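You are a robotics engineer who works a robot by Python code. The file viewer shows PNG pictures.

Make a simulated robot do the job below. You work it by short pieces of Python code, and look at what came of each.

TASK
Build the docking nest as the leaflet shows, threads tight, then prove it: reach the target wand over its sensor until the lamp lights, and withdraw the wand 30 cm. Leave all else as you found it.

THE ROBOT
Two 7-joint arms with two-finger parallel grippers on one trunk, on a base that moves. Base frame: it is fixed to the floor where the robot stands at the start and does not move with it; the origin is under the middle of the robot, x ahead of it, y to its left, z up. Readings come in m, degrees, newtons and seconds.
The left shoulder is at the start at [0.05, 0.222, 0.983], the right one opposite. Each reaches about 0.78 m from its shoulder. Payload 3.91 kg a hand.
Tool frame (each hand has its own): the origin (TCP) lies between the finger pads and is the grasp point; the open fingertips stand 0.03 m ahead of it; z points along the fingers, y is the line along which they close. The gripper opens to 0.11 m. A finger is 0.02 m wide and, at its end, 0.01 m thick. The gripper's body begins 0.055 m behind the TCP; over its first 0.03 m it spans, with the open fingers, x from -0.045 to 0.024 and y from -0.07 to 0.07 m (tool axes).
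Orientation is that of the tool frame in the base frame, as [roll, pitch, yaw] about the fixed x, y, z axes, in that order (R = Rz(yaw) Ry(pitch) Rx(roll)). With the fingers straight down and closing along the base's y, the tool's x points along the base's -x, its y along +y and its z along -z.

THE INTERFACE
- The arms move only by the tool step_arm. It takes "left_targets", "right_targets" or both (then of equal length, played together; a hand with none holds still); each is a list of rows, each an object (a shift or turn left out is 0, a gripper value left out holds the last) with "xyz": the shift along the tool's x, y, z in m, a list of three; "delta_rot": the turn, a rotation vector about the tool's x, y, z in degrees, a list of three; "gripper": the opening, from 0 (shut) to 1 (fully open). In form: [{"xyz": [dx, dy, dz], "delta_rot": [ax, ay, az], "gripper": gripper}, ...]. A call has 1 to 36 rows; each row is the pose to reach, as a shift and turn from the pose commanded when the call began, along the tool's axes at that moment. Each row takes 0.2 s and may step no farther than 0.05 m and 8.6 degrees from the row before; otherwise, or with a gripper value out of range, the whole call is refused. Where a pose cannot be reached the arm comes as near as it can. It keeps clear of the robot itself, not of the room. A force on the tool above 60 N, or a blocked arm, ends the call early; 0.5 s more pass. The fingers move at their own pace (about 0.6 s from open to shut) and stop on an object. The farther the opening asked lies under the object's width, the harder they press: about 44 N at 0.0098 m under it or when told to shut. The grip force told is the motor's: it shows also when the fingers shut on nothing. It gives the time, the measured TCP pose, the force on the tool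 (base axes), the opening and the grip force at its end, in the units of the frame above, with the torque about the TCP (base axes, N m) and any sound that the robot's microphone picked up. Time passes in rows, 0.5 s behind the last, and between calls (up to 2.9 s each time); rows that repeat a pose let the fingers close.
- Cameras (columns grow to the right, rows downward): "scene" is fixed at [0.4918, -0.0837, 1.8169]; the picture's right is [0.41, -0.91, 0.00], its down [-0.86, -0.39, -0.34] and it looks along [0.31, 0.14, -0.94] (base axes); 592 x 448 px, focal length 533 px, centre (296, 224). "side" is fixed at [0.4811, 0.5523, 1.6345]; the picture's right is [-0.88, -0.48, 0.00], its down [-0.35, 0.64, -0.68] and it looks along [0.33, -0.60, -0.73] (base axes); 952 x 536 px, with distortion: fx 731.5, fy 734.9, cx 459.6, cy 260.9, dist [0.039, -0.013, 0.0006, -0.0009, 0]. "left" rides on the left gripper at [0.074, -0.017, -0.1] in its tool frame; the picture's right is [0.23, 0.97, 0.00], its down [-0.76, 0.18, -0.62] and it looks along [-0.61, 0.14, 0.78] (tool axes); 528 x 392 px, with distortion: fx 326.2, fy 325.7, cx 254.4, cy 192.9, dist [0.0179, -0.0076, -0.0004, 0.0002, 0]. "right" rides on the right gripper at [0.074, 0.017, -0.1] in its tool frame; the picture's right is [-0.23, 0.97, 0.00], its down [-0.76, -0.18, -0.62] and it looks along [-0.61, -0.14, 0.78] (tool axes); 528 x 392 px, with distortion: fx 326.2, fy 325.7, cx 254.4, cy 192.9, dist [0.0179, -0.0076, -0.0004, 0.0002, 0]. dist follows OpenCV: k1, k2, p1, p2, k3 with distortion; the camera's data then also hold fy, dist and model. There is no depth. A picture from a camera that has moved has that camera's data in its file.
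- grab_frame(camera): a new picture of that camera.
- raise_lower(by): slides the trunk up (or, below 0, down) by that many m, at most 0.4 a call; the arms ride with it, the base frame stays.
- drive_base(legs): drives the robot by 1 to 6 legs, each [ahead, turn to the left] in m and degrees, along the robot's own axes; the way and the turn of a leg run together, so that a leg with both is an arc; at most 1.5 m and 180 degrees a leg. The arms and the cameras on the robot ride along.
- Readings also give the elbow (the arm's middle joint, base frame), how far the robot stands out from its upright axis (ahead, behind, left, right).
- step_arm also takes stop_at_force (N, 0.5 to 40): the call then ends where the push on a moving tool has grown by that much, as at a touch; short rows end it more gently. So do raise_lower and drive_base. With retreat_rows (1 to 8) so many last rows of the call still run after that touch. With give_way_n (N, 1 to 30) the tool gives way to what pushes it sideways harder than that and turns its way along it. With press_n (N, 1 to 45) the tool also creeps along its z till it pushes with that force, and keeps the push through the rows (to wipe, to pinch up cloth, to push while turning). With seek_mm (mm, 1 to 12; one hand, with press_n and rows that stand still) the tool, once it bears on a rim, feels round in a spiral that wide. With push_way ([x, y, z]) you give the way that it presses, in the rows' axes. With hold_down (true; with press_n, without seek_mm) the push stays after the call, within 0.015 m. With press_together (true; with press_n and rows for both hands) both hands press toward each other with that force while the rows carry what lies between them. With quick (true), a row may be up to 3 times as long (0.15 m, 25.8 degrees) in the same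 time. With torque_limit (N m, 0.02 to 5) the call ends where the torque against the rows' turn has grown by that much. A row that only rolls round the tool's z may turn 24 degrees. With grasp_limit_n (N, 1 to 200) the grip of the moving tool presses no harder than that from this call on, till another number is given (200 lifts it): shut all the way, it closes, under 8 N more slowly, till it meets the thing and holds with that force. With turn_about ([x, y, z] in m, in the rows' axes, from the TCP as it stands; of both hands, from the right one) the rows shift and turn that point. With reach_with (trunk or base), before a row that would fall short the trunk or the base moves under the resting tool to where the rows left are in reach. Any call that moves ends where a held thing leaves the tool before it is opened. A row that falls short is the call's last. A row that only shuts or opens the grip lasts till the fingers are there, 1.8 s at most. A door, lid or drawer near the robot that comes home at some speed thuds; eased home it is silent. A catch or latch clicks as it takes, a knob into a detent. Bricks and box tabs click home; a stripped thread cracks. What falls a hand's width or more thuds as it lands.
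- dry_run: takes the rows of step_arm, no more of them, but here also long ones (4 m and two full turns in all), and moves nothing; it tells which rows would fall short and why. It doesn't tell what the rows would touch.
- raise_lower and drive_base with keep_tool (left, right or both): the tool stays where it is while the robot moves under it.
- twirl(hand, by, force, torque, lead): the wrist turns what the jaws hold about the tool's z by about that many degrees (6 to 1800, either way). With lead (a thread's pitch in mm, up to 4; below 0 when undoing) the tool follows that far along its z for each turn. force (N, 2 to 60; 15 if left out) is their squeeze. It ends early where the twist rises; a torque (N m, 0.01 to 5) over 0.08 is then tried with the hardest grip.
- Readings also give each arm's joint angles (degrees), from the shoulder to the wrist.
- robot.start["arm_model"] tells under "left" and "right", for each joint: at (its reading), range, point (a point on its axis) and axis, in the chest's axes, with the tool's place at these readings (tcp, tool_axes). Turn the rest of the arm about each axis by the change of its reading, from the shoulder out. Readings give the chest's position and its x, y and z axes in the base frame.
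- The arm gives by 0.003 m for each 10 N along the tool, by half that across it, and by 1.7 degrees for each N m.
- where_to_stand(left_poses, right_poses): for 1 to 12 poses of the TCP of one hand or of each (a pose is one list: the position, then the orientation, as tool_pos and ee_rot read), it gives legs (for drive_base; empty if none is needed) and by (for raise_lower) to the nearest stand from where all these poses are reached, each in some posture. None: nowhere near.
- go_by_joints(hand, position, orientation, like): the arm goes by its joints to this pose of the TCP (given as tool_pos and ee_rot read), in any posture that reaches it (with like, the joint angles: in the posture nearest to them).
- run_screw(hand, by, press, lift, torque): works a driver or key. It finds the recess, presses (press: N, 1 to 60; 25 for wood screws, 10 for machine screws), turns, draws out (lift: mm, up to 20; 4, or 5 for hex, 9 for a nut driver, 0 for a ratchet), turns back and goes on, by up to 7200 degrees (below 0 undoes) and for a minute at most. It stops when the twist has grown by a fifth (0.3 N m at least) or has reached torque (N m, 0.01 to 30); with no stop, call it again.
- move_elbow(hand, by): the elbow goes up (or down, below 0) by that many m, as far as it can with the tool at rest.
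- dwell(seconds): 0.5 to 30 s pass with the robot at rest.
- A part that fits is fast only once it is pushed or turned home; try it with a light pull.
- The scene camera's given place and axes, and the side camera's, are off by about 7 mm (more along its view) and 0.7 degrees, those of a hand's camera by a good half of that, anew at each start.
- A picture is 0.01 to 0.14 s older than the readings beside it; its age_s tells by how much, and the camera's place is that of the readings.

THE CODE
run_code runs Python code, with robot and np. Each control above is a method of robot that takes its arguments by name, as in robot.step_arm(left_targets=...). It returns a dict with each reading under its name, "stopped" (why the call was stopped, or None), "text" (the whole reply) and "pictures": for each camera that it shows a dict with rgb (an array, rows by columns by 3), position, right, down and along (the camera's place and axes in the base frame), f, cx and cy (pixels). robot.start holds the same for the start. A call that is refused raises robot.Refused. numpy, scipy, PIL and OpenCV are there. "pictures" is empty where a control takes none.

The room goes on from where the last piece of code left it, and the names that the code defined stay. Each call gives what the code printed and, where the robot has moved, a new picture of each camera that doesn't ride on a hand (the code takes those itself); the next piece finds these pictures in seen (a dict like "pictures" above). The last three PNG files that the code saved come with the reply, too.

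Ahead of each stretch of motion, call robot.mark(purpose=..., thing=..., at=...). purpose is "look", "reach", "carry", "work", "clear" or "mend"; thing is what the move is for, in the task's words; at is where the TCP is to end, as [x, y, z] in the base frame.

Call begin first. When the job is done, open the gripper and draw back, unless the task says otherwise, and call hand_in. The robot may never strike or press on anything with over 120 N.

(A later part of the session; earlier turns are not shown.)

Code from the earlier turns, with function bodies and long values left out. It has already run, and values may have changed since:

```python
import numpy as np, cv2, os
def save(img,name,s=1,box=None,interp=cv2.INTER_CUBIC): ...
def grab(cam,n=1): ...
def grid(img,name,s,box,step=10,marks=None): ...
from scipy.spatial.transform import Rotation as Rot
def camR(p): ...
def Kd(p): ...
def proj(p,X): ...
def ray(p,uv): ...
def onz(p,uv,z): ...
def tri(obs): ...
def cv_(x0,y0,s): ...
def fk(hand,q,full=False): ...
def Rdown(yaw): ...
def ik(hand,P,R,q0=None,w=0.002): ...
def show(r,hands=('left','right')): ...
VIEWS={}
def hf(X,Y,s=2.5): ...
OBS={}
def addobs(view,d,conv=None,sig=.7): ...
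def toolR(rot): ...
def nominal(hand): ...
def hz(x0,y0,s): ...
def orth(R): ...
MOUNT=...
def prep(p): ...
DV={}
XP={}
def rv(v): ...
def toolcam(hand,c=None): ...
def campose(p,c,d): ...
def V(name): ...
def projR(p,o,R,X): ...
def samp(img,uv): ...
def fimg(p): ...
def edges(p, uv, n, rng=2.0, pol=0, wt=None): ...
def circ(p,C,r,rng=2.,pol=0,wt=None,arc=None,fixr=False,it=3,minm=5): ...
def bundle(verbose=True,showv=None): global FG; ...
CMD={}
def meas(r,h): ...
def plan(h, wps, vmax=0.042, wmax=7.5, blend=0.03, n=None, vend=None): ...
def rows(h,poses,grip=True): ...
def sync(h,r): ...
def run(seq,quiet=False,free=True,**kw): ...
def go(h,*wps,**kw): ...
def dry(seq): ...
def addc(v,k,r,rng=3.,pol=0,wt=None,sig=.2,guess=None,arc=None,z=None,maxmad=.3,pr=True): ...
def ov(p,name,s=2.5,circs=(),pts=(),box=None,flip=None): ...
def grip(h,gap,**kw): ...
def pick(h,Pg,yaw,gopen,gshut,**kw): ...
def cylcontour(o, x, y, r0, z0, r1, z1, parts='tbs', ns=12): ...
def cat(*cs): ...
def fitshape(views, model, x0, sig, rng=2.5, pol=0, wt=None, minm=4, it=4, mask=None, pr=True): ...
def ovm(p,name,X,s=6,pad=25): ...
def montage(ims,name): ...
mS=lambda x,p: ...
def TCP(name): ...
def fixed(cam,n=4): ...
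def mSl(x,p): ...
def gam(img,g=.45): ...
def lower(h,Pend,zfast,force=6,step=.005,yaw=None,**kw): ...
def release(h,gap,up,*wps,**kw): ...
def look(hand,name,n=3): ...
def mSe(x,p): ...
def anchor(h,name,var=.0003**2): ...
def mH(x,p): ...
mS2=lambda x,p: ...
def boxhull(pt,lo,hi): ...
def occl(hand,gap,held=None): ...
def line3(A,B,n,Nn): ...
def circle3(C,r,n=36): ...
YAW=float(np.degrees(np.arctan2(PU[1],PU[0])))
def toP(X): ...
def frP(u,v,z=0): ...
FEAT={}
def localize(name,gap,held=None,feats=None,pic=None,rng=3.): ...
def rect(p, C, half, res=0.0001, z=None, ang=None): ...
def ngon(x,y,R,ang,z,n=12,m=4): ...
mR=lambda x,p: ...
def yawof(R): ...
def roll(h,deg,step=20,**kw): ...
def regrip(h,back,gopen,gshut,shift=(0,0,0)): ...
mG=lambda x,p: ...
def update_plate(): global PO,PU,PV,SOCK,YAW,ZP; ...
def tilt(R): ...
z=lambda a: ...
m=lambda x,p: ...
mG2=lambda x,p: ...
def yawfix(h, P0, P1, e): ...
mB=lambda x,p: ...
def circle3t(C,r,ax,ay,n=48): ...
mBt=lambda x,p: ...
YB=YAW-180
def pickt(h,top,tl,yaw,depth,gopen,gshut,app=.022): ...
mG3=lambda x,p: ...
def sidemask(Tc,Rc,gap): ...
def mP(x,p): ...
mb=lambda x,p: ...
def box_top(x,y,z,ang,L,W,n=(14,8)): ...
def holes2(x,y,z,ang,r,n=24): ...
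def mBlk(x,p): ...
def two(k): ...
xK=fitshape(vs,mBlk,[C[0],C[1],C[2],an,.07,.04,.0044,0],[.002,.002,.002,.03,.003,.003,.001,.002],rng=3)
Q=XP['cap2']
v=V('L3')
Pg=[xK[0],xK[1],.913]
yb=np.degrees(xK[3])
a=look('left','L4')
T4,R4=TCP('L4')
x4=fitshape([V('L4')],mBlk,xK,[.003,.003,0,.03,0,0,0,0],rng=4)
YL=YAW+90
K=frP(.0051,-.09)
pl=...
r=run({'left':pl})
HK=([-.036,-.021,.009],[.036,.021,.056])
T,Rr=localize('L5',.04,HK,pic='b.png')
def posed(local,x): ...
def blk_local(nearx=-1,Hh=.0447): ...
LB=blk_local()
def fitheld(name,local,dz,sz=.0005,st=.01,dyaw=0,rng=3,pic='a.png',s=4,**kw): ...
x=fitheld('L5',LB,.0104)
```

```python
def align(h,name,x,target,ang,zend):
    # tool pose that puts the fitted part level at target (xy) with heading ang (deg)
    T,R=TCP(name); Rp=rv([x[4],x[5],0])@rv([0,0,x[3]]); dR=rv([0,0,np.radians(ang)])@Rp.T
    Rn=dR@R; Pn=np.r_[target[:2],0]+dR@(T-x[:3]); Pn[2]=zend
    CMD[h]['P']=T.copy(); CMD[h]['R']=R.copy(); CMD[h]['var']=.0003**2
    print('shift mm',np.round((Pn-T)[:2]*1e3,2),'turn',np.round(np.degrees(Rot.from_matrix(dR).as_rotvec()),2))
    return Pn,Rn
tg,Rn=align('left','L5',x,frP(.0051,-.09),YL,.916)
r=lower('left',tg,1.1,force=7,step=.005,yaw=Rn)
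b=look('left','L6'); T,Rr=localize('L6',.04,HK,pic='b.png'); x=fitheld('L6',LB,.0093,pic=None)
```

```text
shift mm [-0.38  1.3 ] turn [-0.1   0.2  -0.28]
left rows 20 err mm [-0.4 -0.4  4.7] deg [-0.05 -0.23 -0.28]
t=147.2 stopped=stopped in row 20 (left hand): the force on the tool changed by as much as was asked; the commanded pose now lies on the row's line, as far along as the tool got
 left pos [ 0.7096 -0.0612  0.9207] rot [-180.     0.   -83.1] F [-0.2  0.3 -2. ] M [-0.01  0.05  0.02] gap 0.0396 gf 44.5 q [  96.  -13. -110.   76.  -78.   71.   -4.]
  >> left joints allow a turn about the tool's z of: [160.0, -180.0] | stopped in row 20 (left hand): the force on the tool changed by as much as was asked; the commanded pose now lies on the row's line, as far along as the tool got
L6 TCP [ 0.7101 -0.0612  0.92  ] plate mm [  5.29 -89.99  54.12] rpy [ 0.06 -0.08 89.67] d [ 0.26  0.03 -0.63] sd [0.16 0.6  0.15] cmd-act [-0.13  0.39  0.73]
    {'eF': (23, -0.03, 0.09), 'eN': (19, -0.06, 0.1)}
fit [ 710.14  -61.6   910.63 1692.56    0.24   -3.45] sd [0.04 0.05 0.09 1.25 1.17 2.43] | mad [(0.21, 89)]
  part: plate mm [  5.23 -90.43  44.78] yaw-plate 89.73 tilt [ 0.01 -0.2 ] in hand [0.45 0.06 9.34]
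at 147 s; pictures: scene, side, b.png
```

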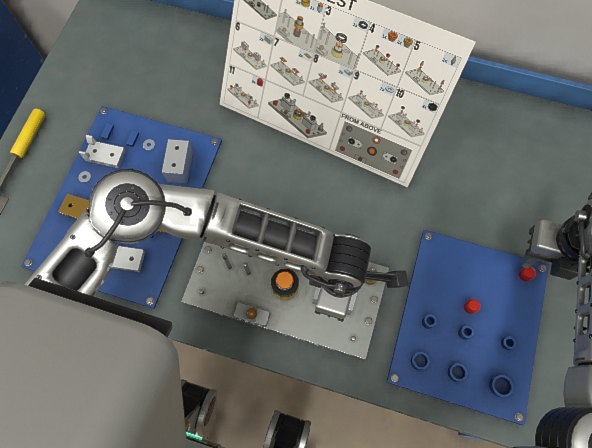

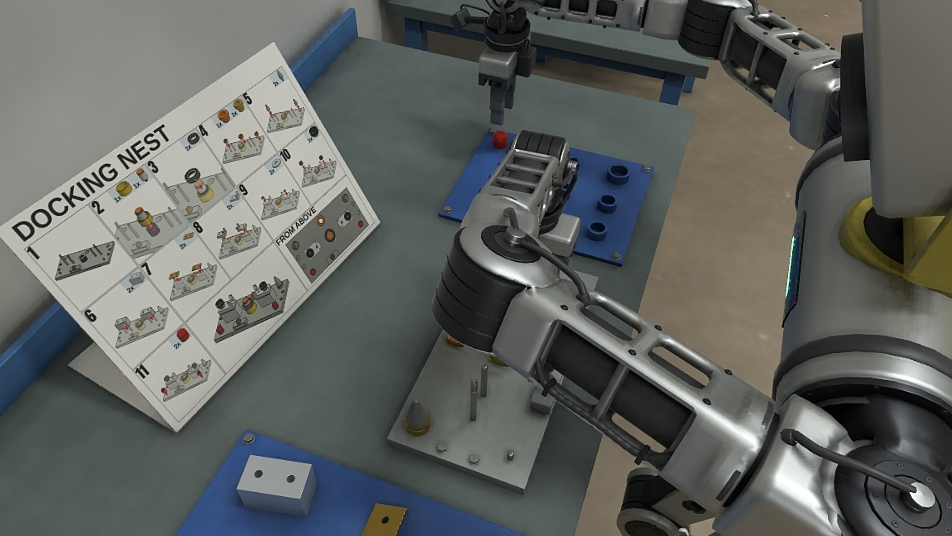

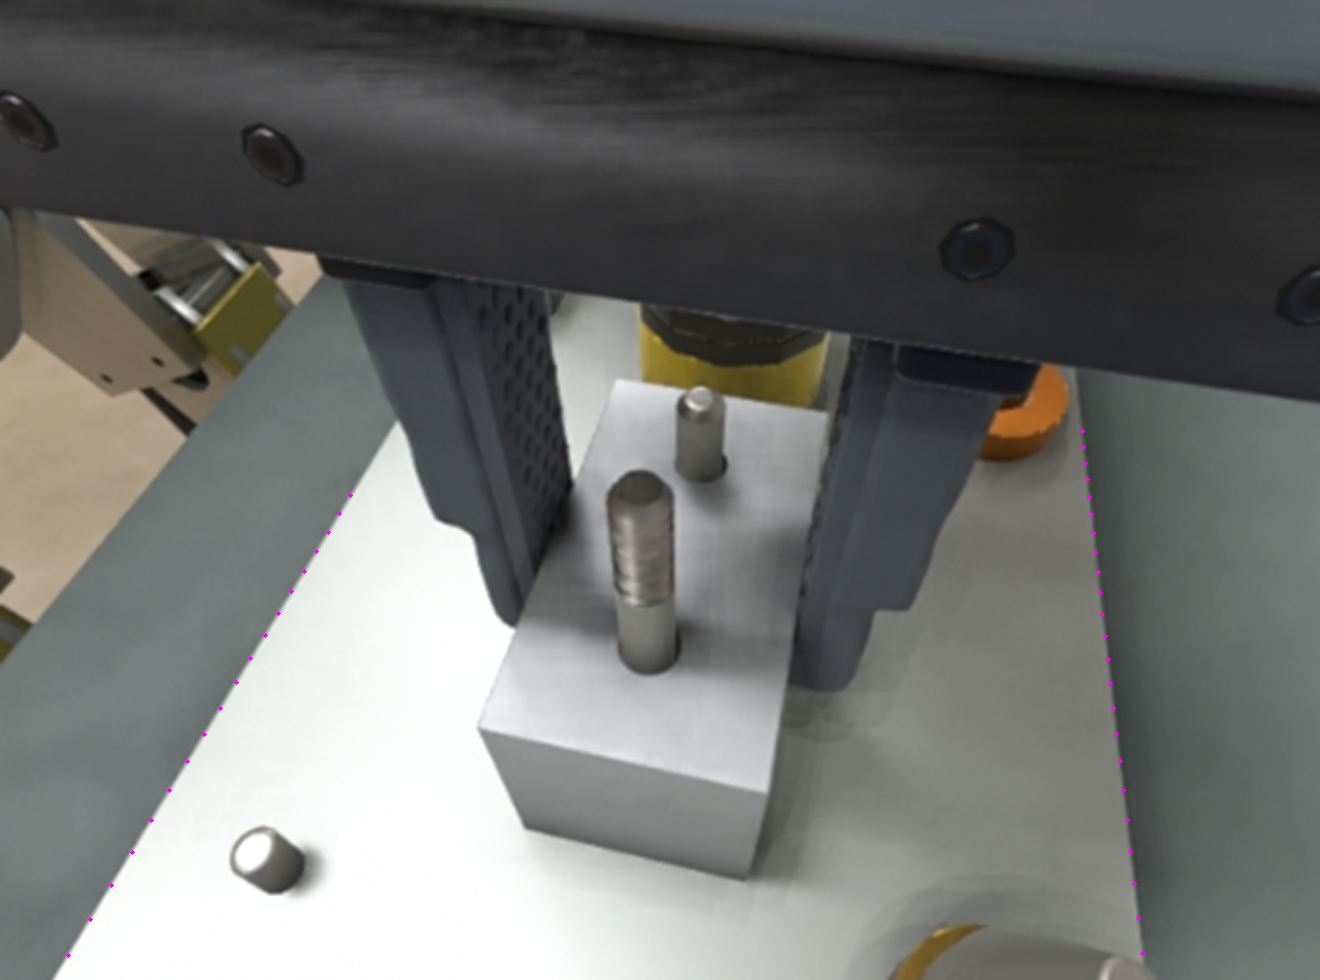

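```python
anchor('left','L6')
C,an,L=two('blkA'); ya=np.degrees(an)
robot.mark(purpose='reach',thing='riser block',at=[C[0],C[1],.913])
r=release('left',.054,.075,([.725,-.02,1.005],),([C[0]-.015,C[1]-.05,1.0],ya+3,.058),([C[0],C[1],.965],ya),blend=.025)
a=look('left','L7'); v=V('L7')
x=fitshape([v],mBlk,[C[0],C[1],C[2],an,.07,.04,.0044,0],[.003,.003,0,.03,0,0,0,0],rng=4); print((x[:2]-C[:2])*1e3,np.degrees(x[3]),TCP('L7')[0],CMD['left']['P'])
ov(v,'a.png',2.5,pts=[mBlk(x,v)[0]])
```

```text
left rows 18 err mm [ 2.  -0.3 -1.5] deg [-0.44  0.06 -0.38]
t=151.8 stopped=None
 left pos [0.8314 0.3189 0.9635] rot [-179.6   -0.2 -161.1] F [ 0.2  0.3 -0.1] M [ 0.    0.02 -0.02] gap 0.0583 gf 0.2 q [  95.   36. -104.   74.  -83.   81. -132.]
  >> left joints allow a turn about the tool's z of: [40.0, -310.0]
fit [830.23 318.94 902.95 336.71  70.    40.     4.4    0.  ] sd [0.03 0.02 0.   1.17 0.   0.   0.   0.  ] | mad [(0.09, 92)]
[ 0.7826 -0.2289] 19.292111289463495 [0.8315 0.3197 0.9628] [0.8299 0.3191 0.9647]
at 152 s; pictures: scene, side, a.png
```

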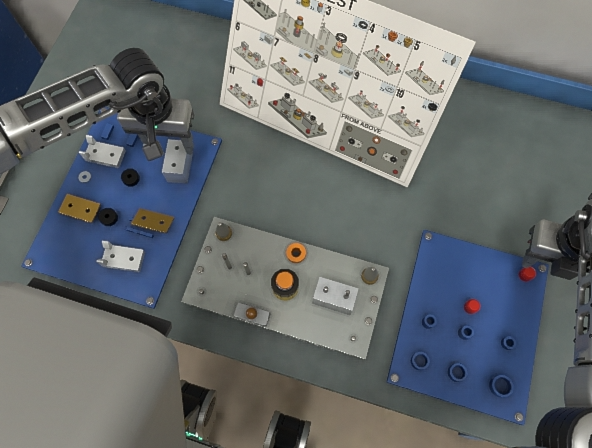

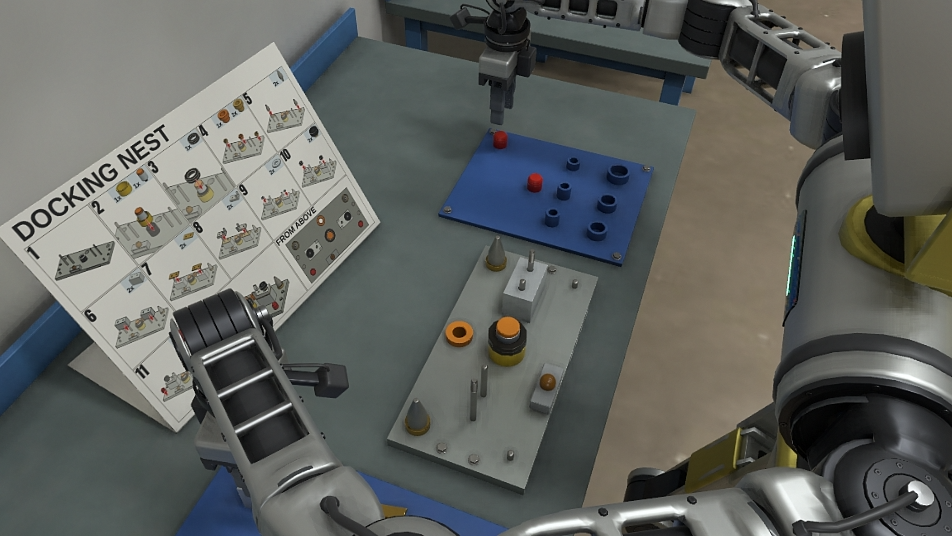

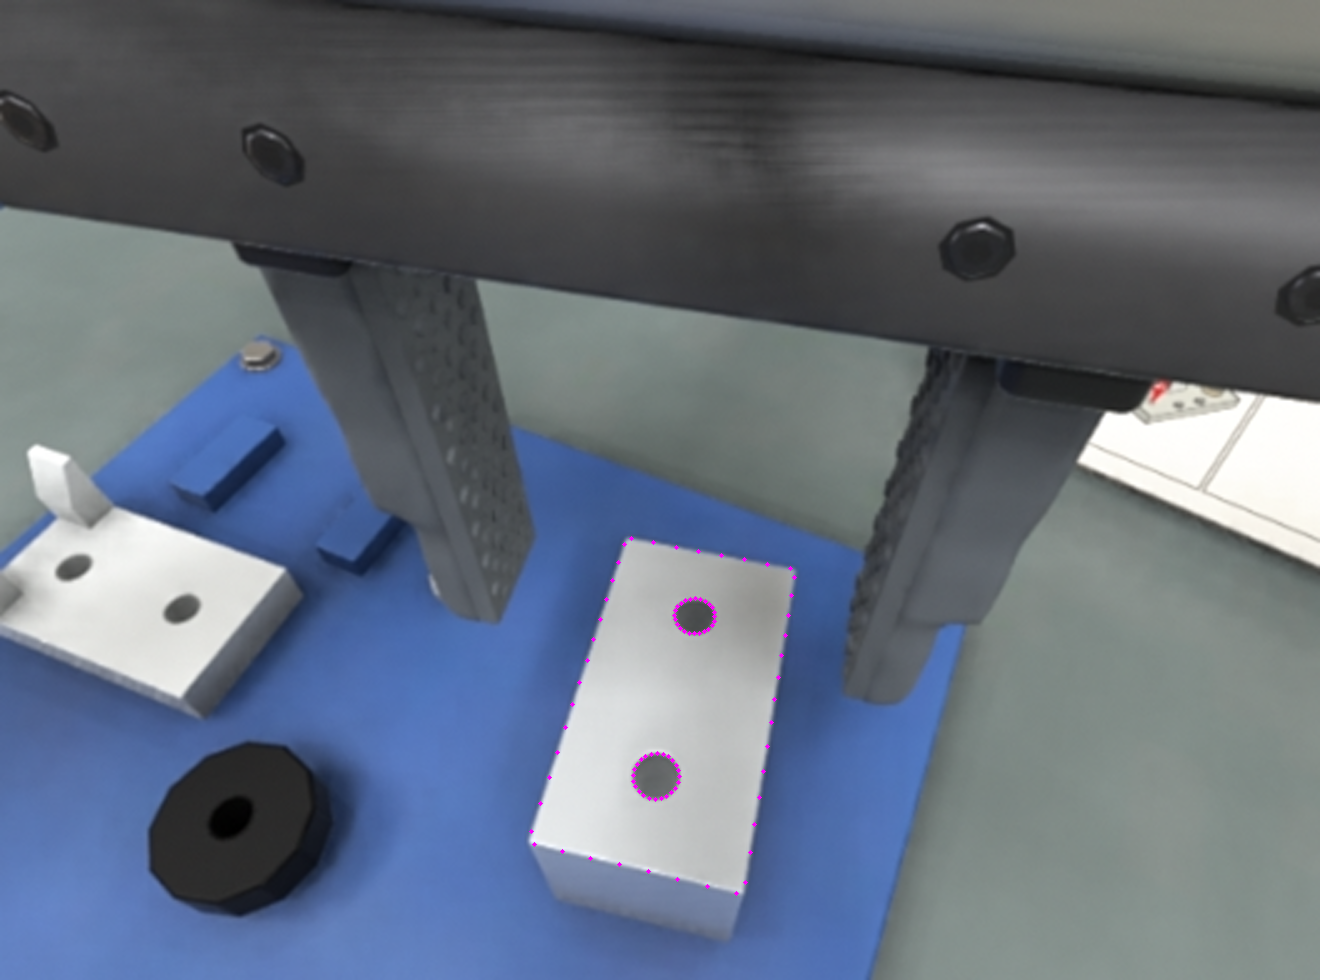

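```python
for k in ('blkA_h1','blkA_h2','crB_h1','crB_h2'): addc('L7',k,.0043,4,1)
addobs('L7',dict(nutB=(230,817)),hf,.7)
SD=bundle(showv=['L7','L2']); update_plate(); YL=YAW+90; YB=YAW-180
v=V('L7'); x=fitshape([v],mBlk,x,[.003,.003,0,.03,0,0,0,0],rng=4); anchor('left','L7')
Pg=[x[0],x[1],.913]; ya=np.degrees(x[3])
r=pick('left',Pg,ya,.056,.028)
assert .036<r['left_finger_gap']<.043
K=frP(.0051,.09)
robot.mark(purpose='carry',thing='riser block',at=[K[0],K[1],.920])
r=go('left',([Pg[0],Pg[1],.96],),([Pg[0]-.03,Pg[1]-.04,1.025],ya+25),([K[0]+.008,K[1]+.012,1.035],YL),([K[0],K[1],1.012],),blend=.018,vmax=.036)
for k in ('sRO','sRI'): FEAT.pop(k)
b=look('left','L8'); T,Rr=localize('L8',.04,HK,pic='b.png'); x=fitheld('L8',LB,.0098)
```

```text
L7 blkA_h1 d [-1.03  0.67] r 4.33 mad 0.09 n 1.00 
L7 blkA_h2 d [-1.31  1.17] r 4.44 mad 0.06 n 1.00 
L7 crB_h1 d [0.08 0.56] r 4.29 mad 0.06 n 1.00 
L7 crB_h2 d [-0.55  0.77] r 4.31 mad 0.06 n 1.00 
right finger res [ 0.03 -0.39  0.16 -0.26 -0.03 -0.24 -0.06  0.54]
left finger res [-0.05  0.32 -0.18 -0.31  0.04  0.25  0.17 -0.03]
scene [ 10.39  -3.67 -10.01] [ 0.26 -0.29  0.15] sd [2.14 1.59 0.86] [0.12 0.1  0.04]
side [-1.99 -1.61  5.31] [-0.04  0.08 -0.22] sd [2.1  1.07 1.76] [0.1  0.11 0.09]
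left [-1.55  0.75  3.07] [ 0.12 -0.43  0.11] sd [0.29 0.21 0.42] [0.07 0.06 0.05]
right [-1.09 -2.03 -2.64] [0.06 0.67 0.11] sd [0.27 0.19 0.4 ] [0.07 0.05 0.04]
FG [0.0098 0.0295 0.001 ] [0.0001 0.0005 0.0001]
L7 5 rms 0.09 [] [-0.41  0.2  -0.08]
L2 5 rms 0.18 [] [ 0.31 -0.26 -0.17]
[0.6937 0.0274 0.8659] 7.224760415674898 0.2801934681889361
fit [829.77 319.11 902.95 336.36  70.    40.     4.4    0.  ] sd [0.03 0.02 0.   1.18 0.   0.   0.   0.  ] | mad [(0.09, 92)]
left rows 5 err mm [-0.9 -0.3  0.7] deg [ 0.48 -0.15  0.03]
t=153.5 stopped=None
 left pos [0.8289 0.3188 0.9137] rot [ 179.6    0.3 -160.7] F [-0.5 -0.3  0.4] M [ 0.02 -0.09 -0.03] gap 0.0397 gf 44.0 q [  91.   35. -107.   73.  -84.   75. -131.]
  >> left joints allow a turn about the tool's z of: [40.0, -300.0]
left rows 15 err mm [0.1 0.3 0.5] deg [-0.1  -0.01  0.08]
t=157.0 stopped=None
 left pos [0.6875 0.1176 1.0125] rot [180.   -0.1 -82.7] F [ 0.8 -0.5 -3.2] M [ 0.    0.03 -0.01] gap 0.0397 gf 44.2 q [ 108.   23. -105.  110.  -77.   78.   -7.]
  >> left joints allow a turn about the tool's z of: [160.0, -210.0]
L8 TCP [0.6867 0.1173 1.0123] plate mm [  4.42  90.04 146.46] rpy [ 0.04  0.04 90.08] d [-0.52  0.09 -0.19] sd [0.21 0.23 0.33] cmd-act [ 0.7  0.1 -0.2]
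    {'eF': (17, -0.14, 0.14), 'eN': (14, 0.03, 0.07), 'sLI': (32, -0.1, 0.14)}
fit [ 686.52  118.07 1001.62 1697.7    -2.29   -9.77] sd [0.03 0.05 0.09 1.17 1.11 2.72] | mad [(0.14, 109)]
  part: plate mm [  4.3   90.84 135.76] yaw-plate 90.05 tilt [-0.13 -0.56] in hand [-0.8   0.11 10.69]
at 157 s; pictures: scene, side, b.png, a.png
```

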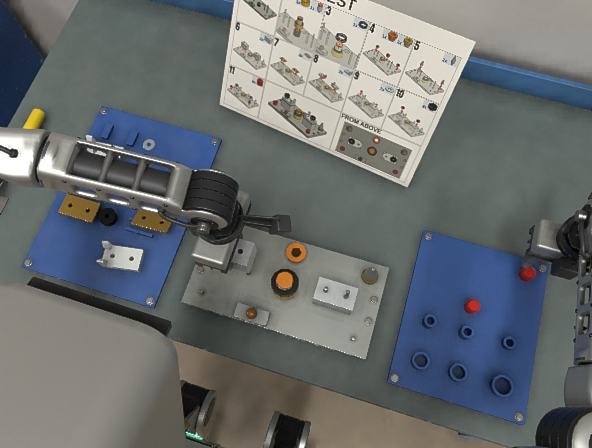

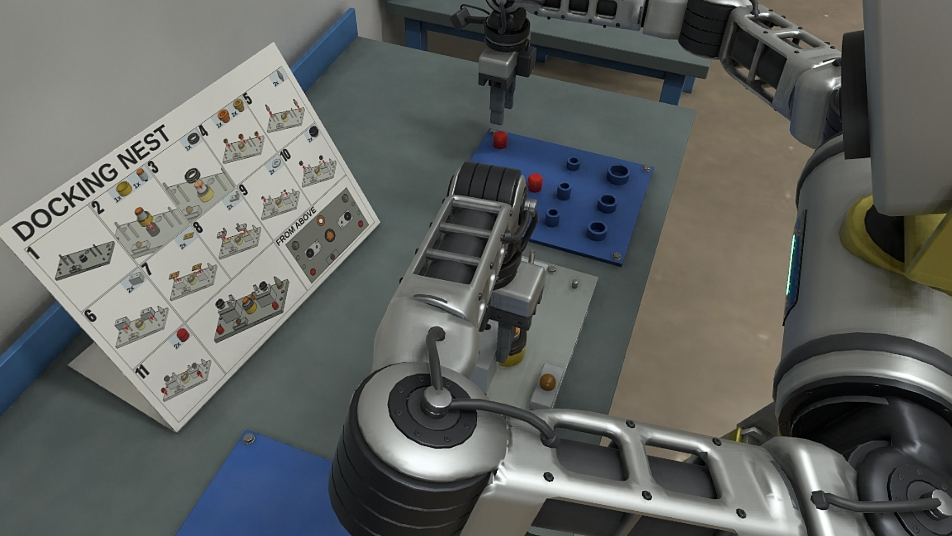

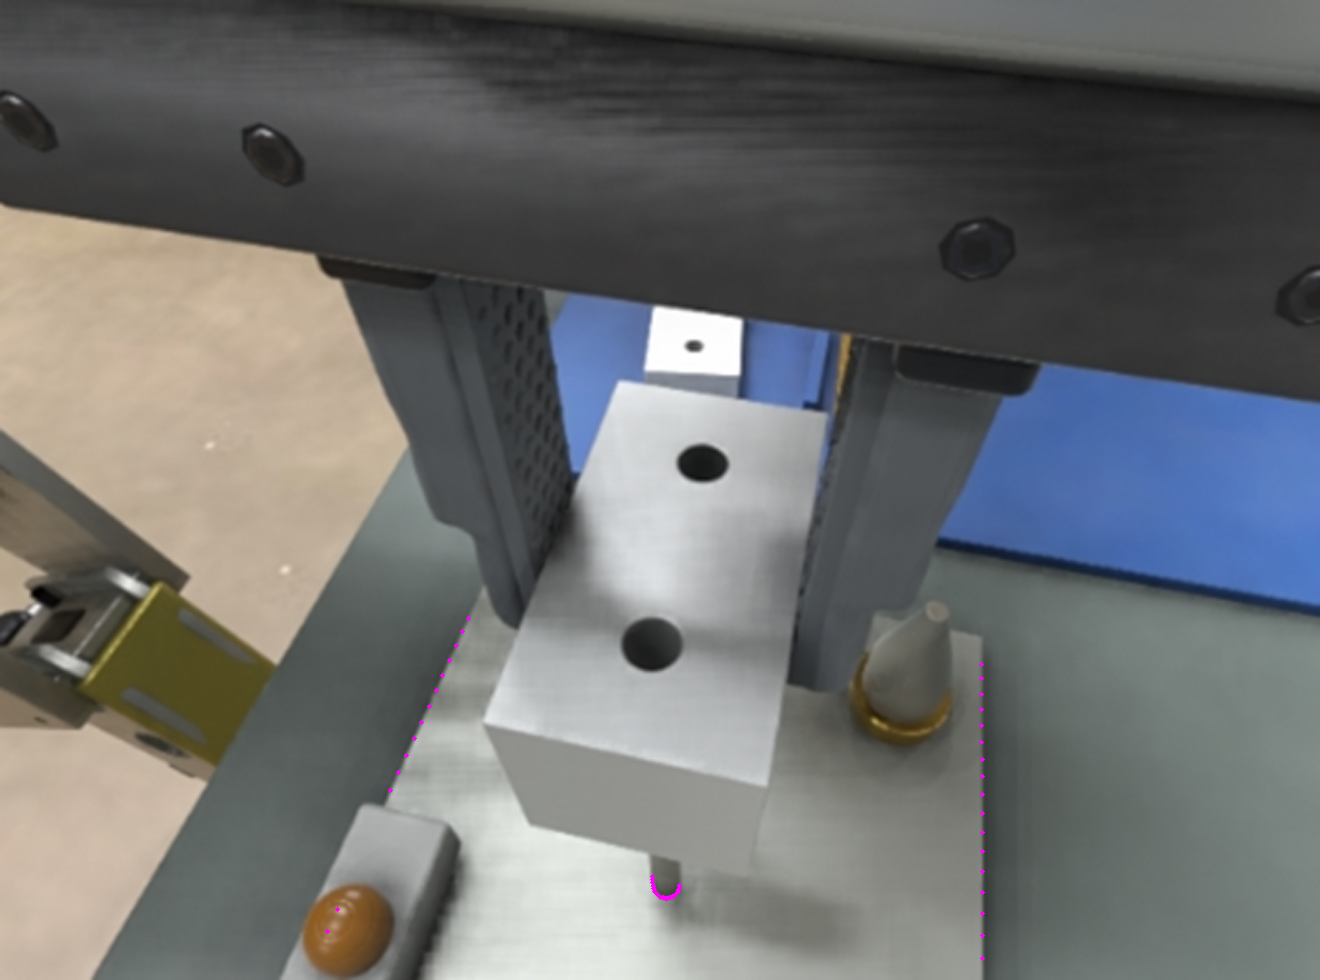

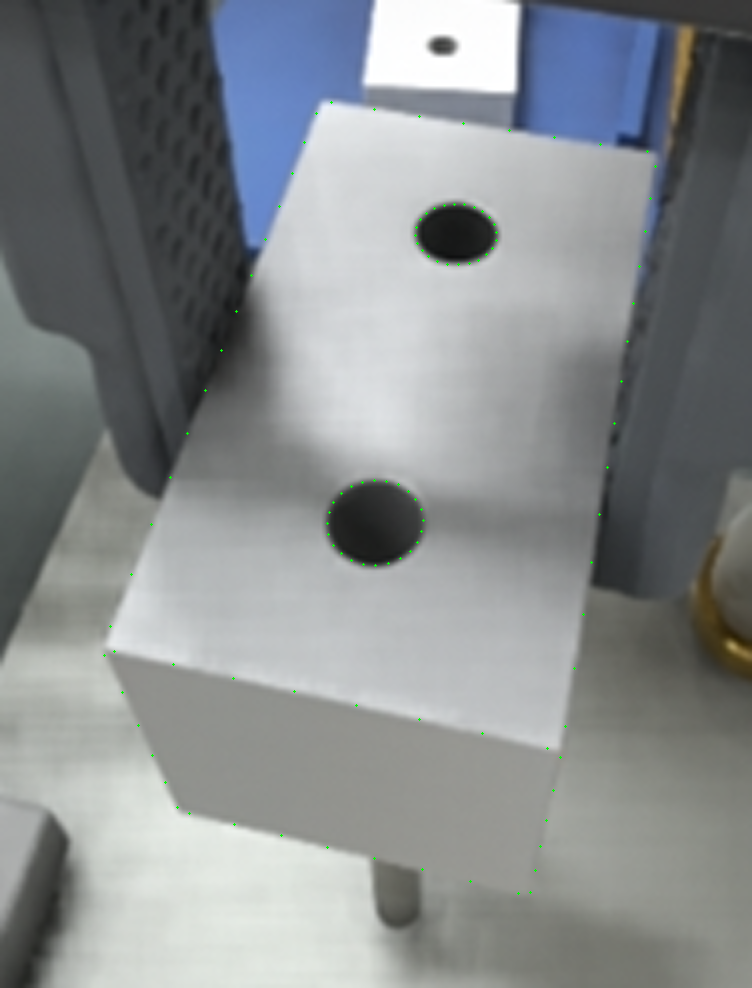

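```python
x[5]=np.radians(-.15); x[4]=np.radians(-.08)
tg,Rn=align('left','L8',x,frP(.0051,.09),YL,.9175)
r=lower('left',tg,1.1,force=7,step=.005,yaw=Rn)
b=look('left','L9'); T,Rr=localize('L9',.04,HK,feats=['eF','eN','eL'],pic='b.png'); x=fitheld('L9',LB,.0107,pic=None)
# shims from earlier views
montage([cv2.resize(np.ascontiguousarray(gam(VIEWS['R35']['rgb'][::-1,::-1],.7)[160:280,400:528]),None,fx=6,fy=6,interpolation=cv2.INTER_CUBIC),cv2.resize(np.ascontiguousarray(gam(VIEWS['L3']['rgb'][::-1,::-1],.7)[280:392,330:450]),None,fx=6,fy=6,interpolation=cv2.INTER_CUBIC)],'a.png')
```

```text
shift mm [ 0.92 -0.74] turn [ 0.08  0.15 -0.05]
left rows 19 err mm [ 0.5 -0.5  4.1] deg [0.09 0.02 0.14]
t=161.6 stopped=stopped in row 19 (left hand): the force on the tool changed by as much as was asked; the commanded pose now lies on the row's line, as far along as the tool got
 left pos [0.6882 0.1161 0.9216] rot [179.8   0.2 -82.6] F [-1.   0.  -3.6] M [0.01 0.06 0.01] gap 0.0397 gf 44.2 q [  99.   20. -113.  108.  -87.   69.   -5.]
  >> left joints allow a turn about the tool's z of: [160.0, -180.0] | stopped in row 19 (left hand): the force on the tool changed by as much as was asked; the commanded pose now lies on the row's line, as far along as the tool got
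L9 TCP [0.6878 0.1162 0.9215] plate mm [ 5.36 88.86 55.68] rpy [ 0.33  0.03 90.08] d [-0.56 -0.07 -0.83] sd [0.18 0.6  0.22] cmd-act [-0.16  0.31  0.06]
    {'eF': (20, -0.09, 0.11), 'eN': (9, -0.17, 0.18)}
fit [ 687.59  117.04  910.78 1697.78    0.85   -6.72] sd [0.04 0.05 0.09 1.28 1.12 2.46] | mad [(0.2, 95)]
  part: plate mm [ 5.24 89.68 44.93] yaw-plate 90.05 tilt [ 0.05 -0.39] in hand [-0.78  0.09 10.76]
at 162 s; pictures: scene, side, b.png, a.png
```

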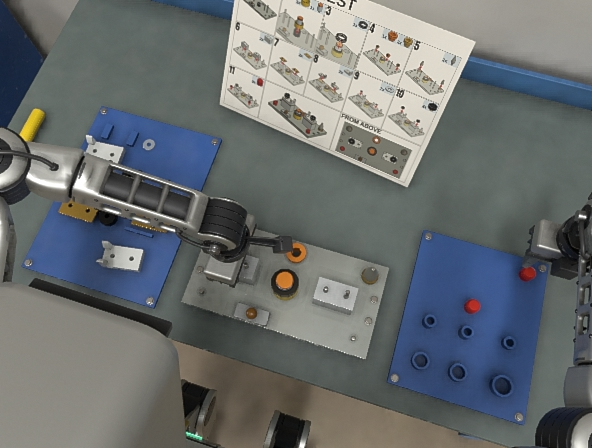

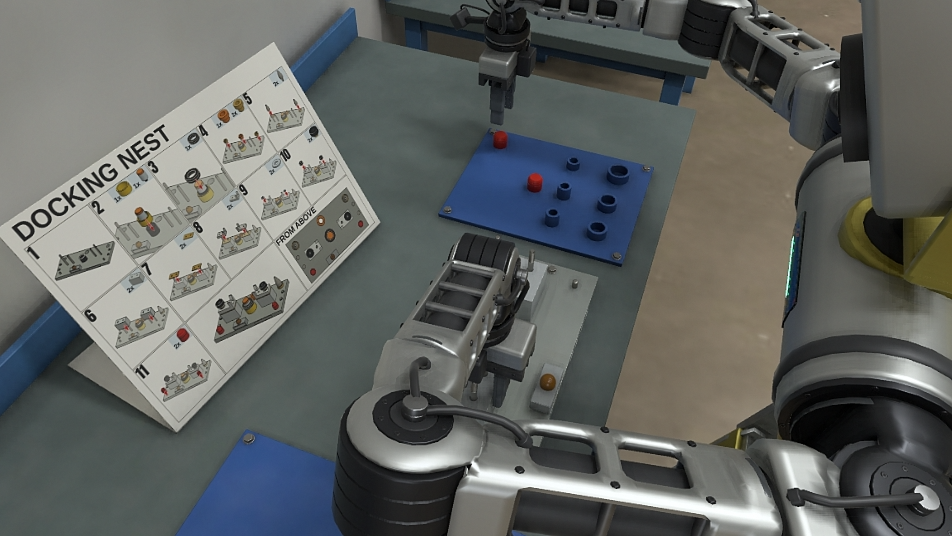

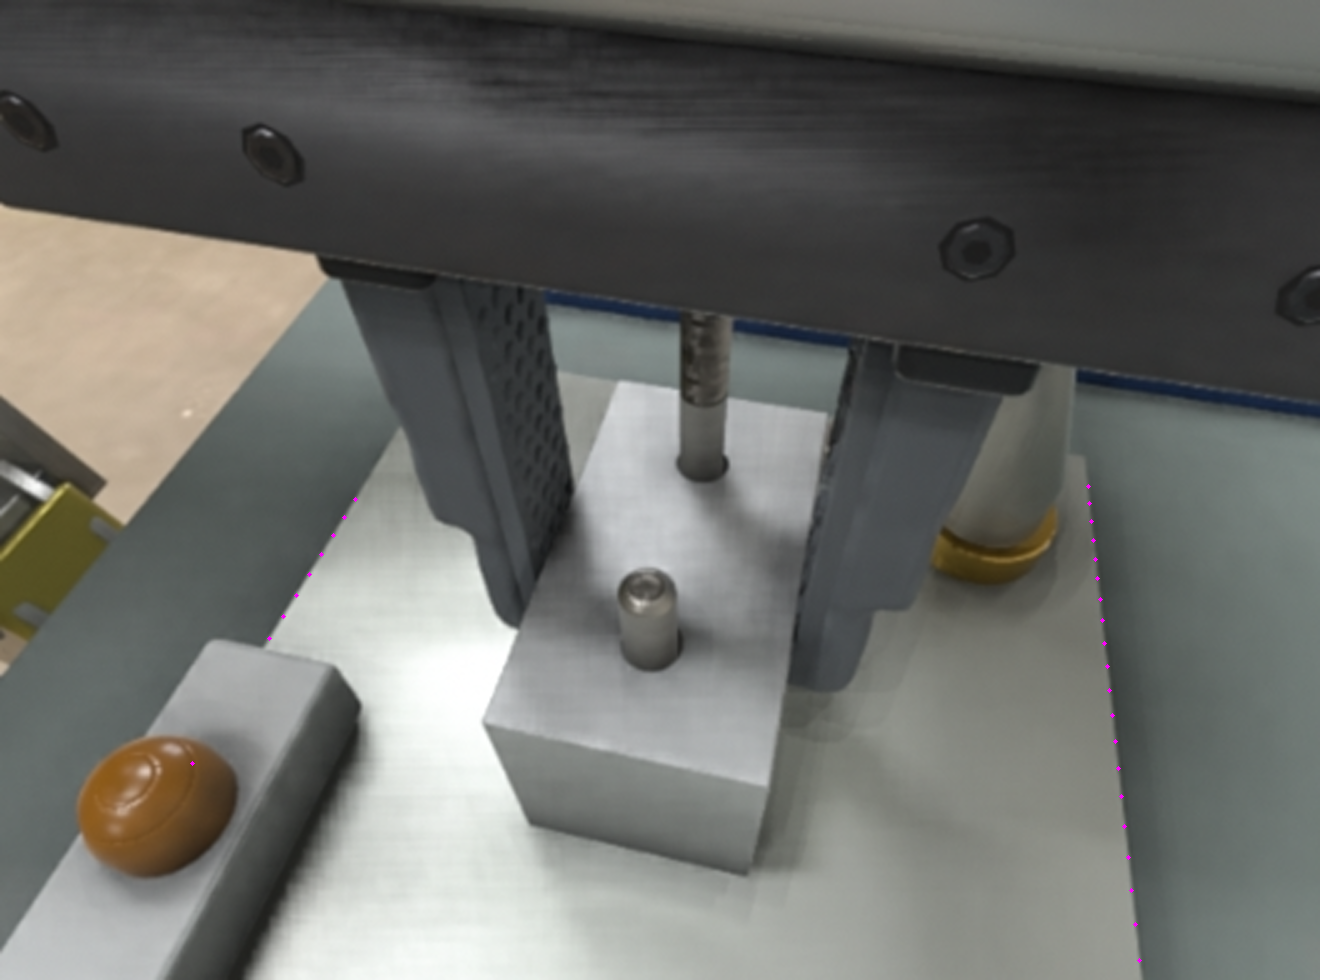

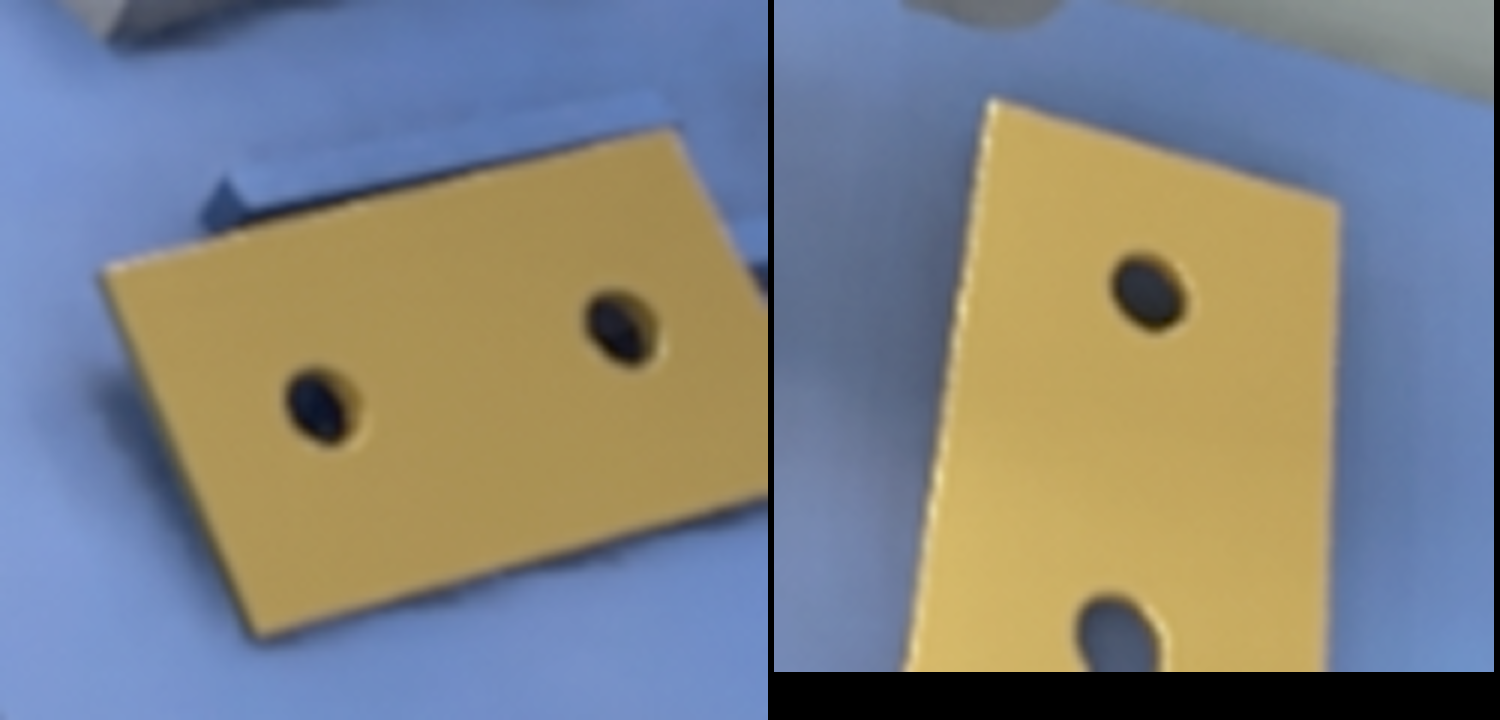

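```python
def gripmask(gaps):
    def f(p,X,uv):
        H,W=p['rgb'].shape[:2]; ok=(uv[:,0]>3)&(uv[:,0]<W-4)&(uv[:,1]>3)&(uv[:,1]<H-4)
        if p['hand'] in MOUNT:
            m=occl(p['hand'],gaps); ok[ok]=m[uv[ok,1].astype(int),uv[ok,0].astype(int)]==0
        return ok
    return f
def mSh(x,p): return posed(box_top(0,0,0,0,x[6],x[7],(22,14)),x)
XS={}
for k,ns in (('shimA',('S0','L0','L1','R27','R28','R35','D0')),('shimB',('S0','L0','L1','L2','L3'))):
    C,an,L=two(k); vs=[V(n) for n in ns]
    x=fitshape(vs,mSh,[C[0],C[1],C[2],an,0,0,.066,.040],[.002,.002,.003,.03,.2,.2,.003,.003],rng=4,wt=(-1,-.5,1),it=5); XS[k]=x; print(k,C,np.degrees(x[3:6]))
    montage([ovm(p,None,mSh(x,p)[0],3,8) for p in vs[1:6]],'a.png' if k=='shimA' else 'b.png')
```

```text
fit [ 706.8   308.97  867.49 1740.82  -47.81  331.3    70.53   40.32] sd [0.03 0.05 0.06 1.14 2.45 2.6  0.12 0.04] | mad [(0.09, 72), (0.13, 72), (0.09, 72), (0.2, 54), (0.16, 40), (0.16, 61), (0.1, 35)]
shimA [0.7072 0.309  0.8673] [99.7414 -2.739  18.9823]
fit [ 670.71  448.18  868.95 1697.66    1.06    4.8    70.69   40.48] sd [ 0.09  0.22  0.43  3.28 12.14 10.04  0.44  0.12] | mad [(0.09, 72), (0.06, 72), (0.07, 72), (0.08, 48), (0.07, 48)]
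shimB [0.6707 0.4484 0.8689] [97.2689  0.061   0.2749]
at 162 s; pictures: a.png, b.png
```

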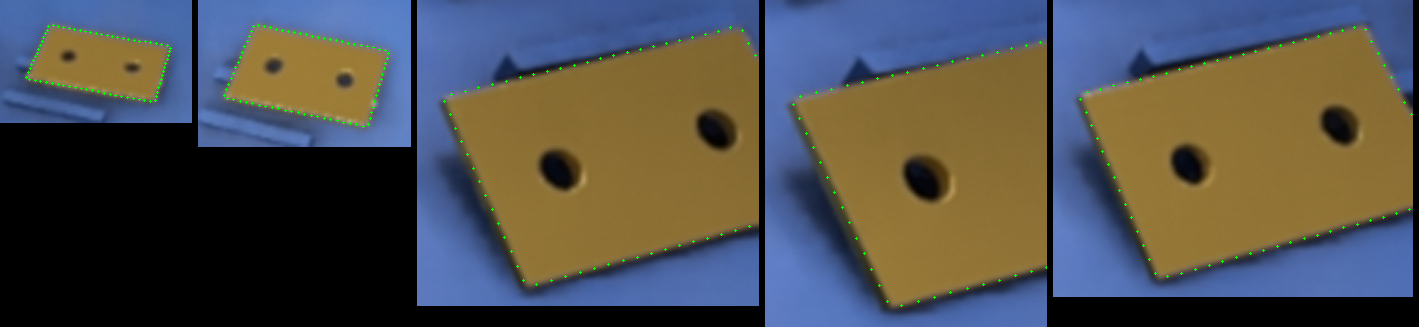

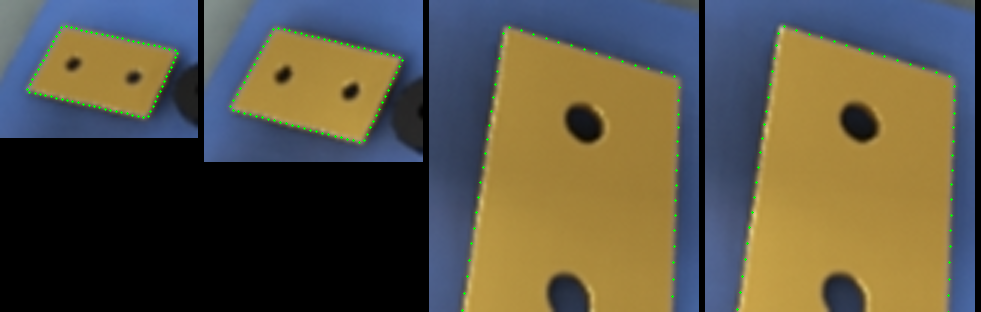

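```python
for k in ('sLO','sLI'): FEAT.pop(k)
anchor('left','L9')
x=XS['shimA']; Rp=rv([x[4],x[5],0])@rv([0,0,x[3]]); n=Rp[:,2]; RgA=Rp@Rdown(-90); print(n,tilt(RgA))
top=x[:3]
robot.mark(purpose='reach',thing='shim',at=list(top+n*.0273))
c=CMD['left']['P']
r=release('left',.054,.075,([c[0]+.012,c[1]+.05,1.0],75,.065),(top+n*.115,RgA,.082),(top+n*.06,),blend=.02)
a=look('left','L10'); v=V('L10')
xx=fitshape([v],mSh,x,[.003,.003,.001,.02,.01,.01,0,0],rng=5,wt=(-1,-.5,1),mask=gripmask(.082)); print((xx-x)[:3]*1e3,np.degrees(xx[3:6]),TCP('L10')[0],CMD['left']['P'])
ov(v,'a.png',2.5,pts=[mSh(xx,v)[0]])
```

```text
[0.3252 0.0469 0.9445] (array([-2.75, 18.98]), 9.83)
left rows 19 err mm [-2.   0.2  0.6] deg [-0.41 -0.04 -0.19]
t=166.3 stopped=None
 left pos [0.7243 0.312  0.9248] rot [ 179.9  -19.2 -170.5] F [-0.1 -0.5  0.6] M [-0.01 -0.04 -0.02] gap 0.0817 gf 0.1 q [  92.   43. -106.   86.  -74.   89. -137.]
  >> left joints allow a turn about the tool's z of: [30.0, -320.0]
fit [ 706.43  308.95  867.79 1739.88  -44.15  333.7    70.53   40.32] sd [0.03 0.04 0.16 1.47 5.06 3.05 0.   0.  ] | mad [(0.06, 72)]
[-0.3693 -0.0217  0.2993] [99.6877 -2.5295 19.1197] [0.7249 0.3124 0.9244] [0.7259 0.3118 0.9243]
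at 166 s; pictures: scene, side, a.png
```

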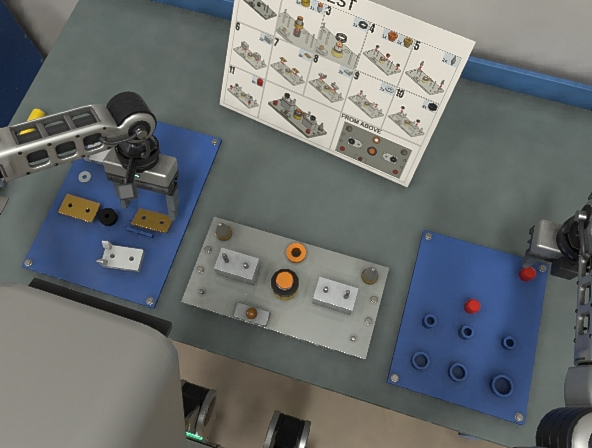

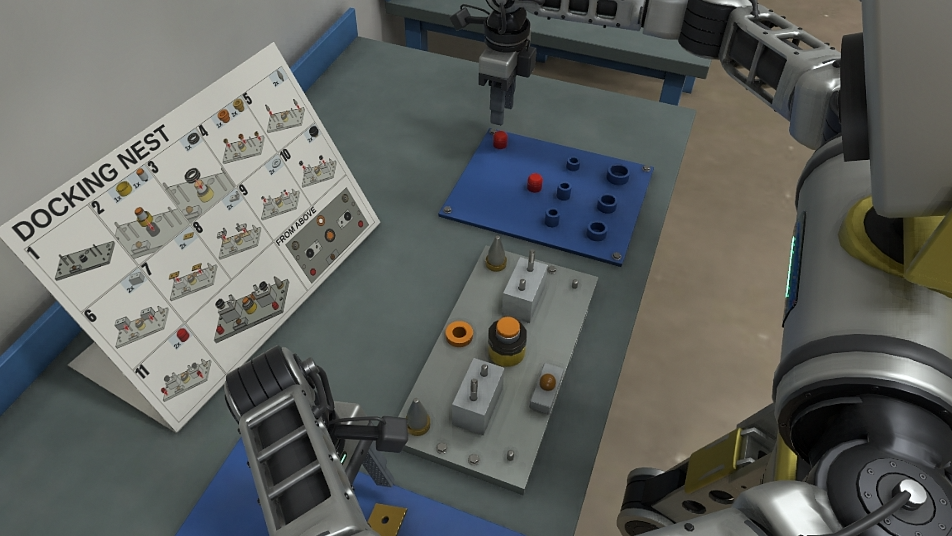

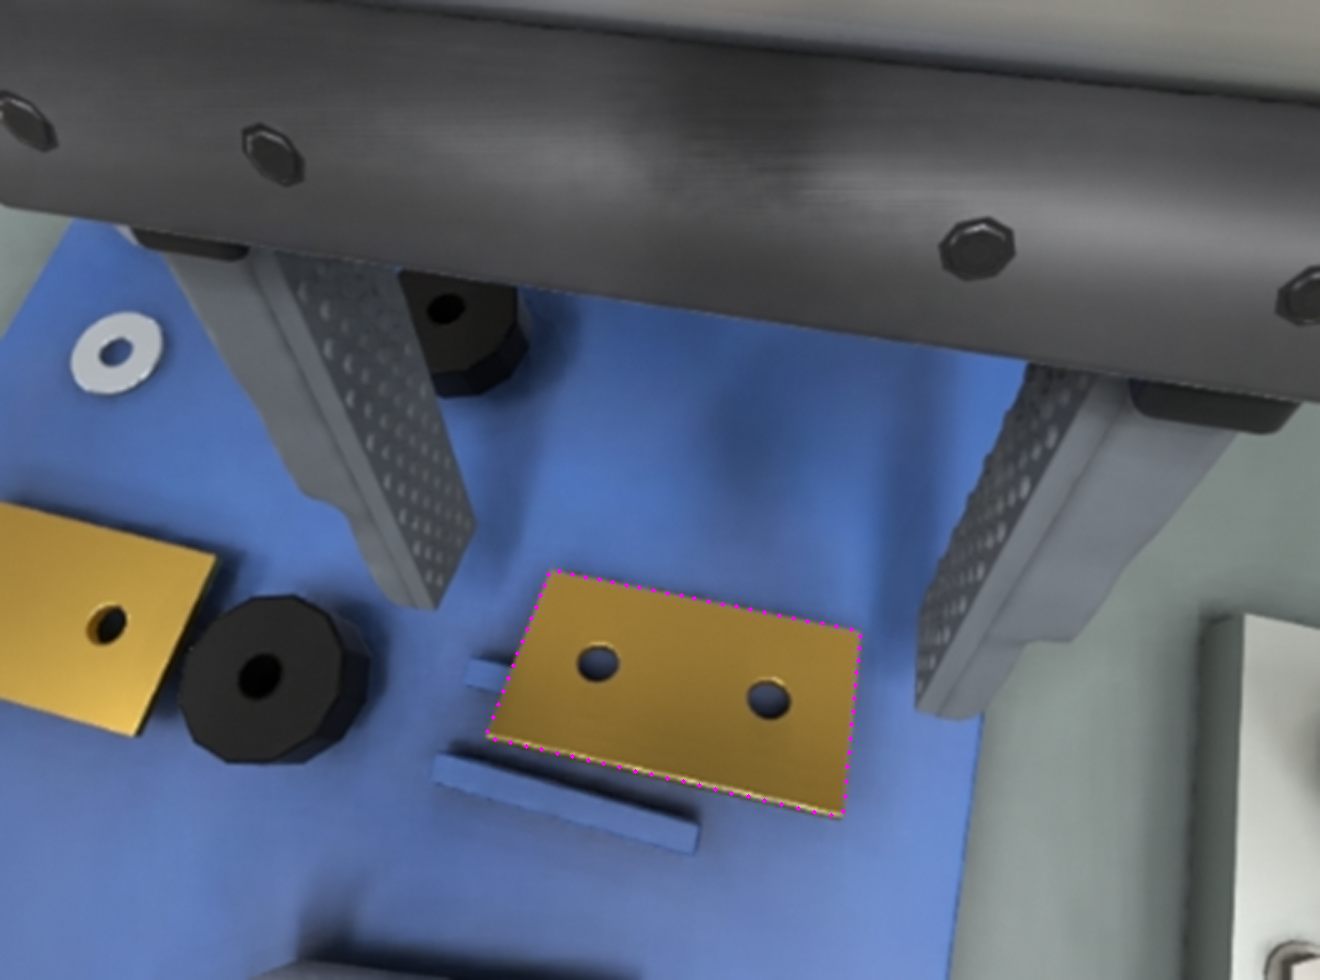

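```python
for k in ('shimA_h1','shimA_h2','shimB_h1','shimB_h2'):
    for key in [q for q in OBS if q[1]==k]: OBS[key]=(*OBS[key][:2],.6)
addc('L10','wB',.0122,4,-1); addobs('L10',dict(nutA=(259,676),nutB=(446,309)),hf,.6); SD=bundle(showv=['L10']); 
v=V('L10'); xx=fitshape([v],mSh,xx,[.003,.003,.0003,.02,.01,.01,0,0],rng=3,wt=(-1,-.5,1),mask=gripmask(.082))
top=xx[:3]; print(top,XP['wB'],XP['nutA'],XP['nutB'])
anchor('left','L10'); CMD['left']['R']=TCP('L10')[1]
r=go('left',(top+n*.045,RgA,.080),(top+n*.036,RgA,.079),vmax=.015,quiet=True)
pl=[(top+n*d,RgA,None) for d in np.arange(.034,.0245,-.0015)]
r=run({'left':pl},stop_at_force=2.5,free=False)
a=look('left','L11'); T,Rr=TCP('L11'); print('depth mm',(.03-(T-top)@n)*1e3)
xx2=fitshape([V('L11')],mSh,xx,[.003,.003,.002,.02,.01,.01,0,0],rng=4,wt=(-1,-.5,1),mask=gripmask(.076)); print('in tool',Rr.T@(xx2[:3]-T)*1e3)
save(a['rgb'][::-1,::-1],'a.png',2.5)
```

```text
L10 wB d [1.44 0.41] r 12.10 mad 0.12 n 1.00 
right finger res [ 0.03 -0.37  0.16 -0.25 -0.04 -0.23 -0.06  0.54]
left finger res [-0.04  0.32 -0.18 -0.32  0.05  0.24  0.18 -0.04]
scene [10.89 -3.95 -9.79] [ 0.23 -0.32  0.15] sd [2.16 1.62 0.86] [0.12 0.1  0.04]
side [-1.9  -1.51  5.39] [-0.04  0.08 -0.22] sd [2.1  1.07 1.75] [0.1  0.11 0.09]
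left [-1.59  0.78  3.  ] [ 0.14 -0.44  0.11] sd [0.29 0.21 0.42] [0.07 0.06 0.05]
right [-1.11 -2.05 -2.7 ] [0.06 0.67 0.11] sd [0.26 0.19 0.39] [0.07 0.05 0.04]
FG [0.0098 0.0295 0.001 ] [0.0001 0.0004 0.0001]
L10 3 rms 0.16 [] [ 0.13 -0.18 -0.23]
fit [ 706.57  308.74  867.65 1739.99  -44.31  334.37   70.53   40.32] sd [0.03 0.04 0.15 1.46 4.89 2.99 0.   0.  ] | mad [(0.06, 72)]
[0.7066 0.3087 0.8676] [0.7325 0.4786 0.8615] [0.6763 0.386  0.8811] [0.7643 0.3894 0.8811]
  >> left joints allow a turn about the tool's z of: [30.0, -320.0]
left rows 7 err mm [ 2.2 -0.2  1.6] deg [ 0.04  0.14 -0.05]
t=169.5 stopped=stopped in row 7 (left hand): the force on the tool changed by as much as was asked; the commanded pose now lies on the row's line, as far along as the tool got
 left pos [0.7169 0.3097 0.8929] rot [ 179.4  -19.3 -170.2] F [-0.4  0.9 -0.1] M [ 0.03 -0.03 -0.02] gap 0.0797 gf 0.2 q [  88.   43. -107.   87.  -77.   86. -136.]
  >> left joints allow a turn about the tool's z of: [30.0, -320.0] | stopped in row 7 (left hand): the force on the tool changed by as much as was asked; the commanded pose now lies on the row's line, as far along as the tool got
depth mm 2.0431393414765893
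fit [ 707.8   308.62  867.24 1740.38  -44.7   335.72   70.53   40.32] sd [0.03 0.04 0.16 1.41 3.94 2.52 0.   0.  ] | mad [(0.07, 64)]
in tool [-0.0206  0.1568 27.9517]
at 169 s; pictures: scene, side, a.png
```

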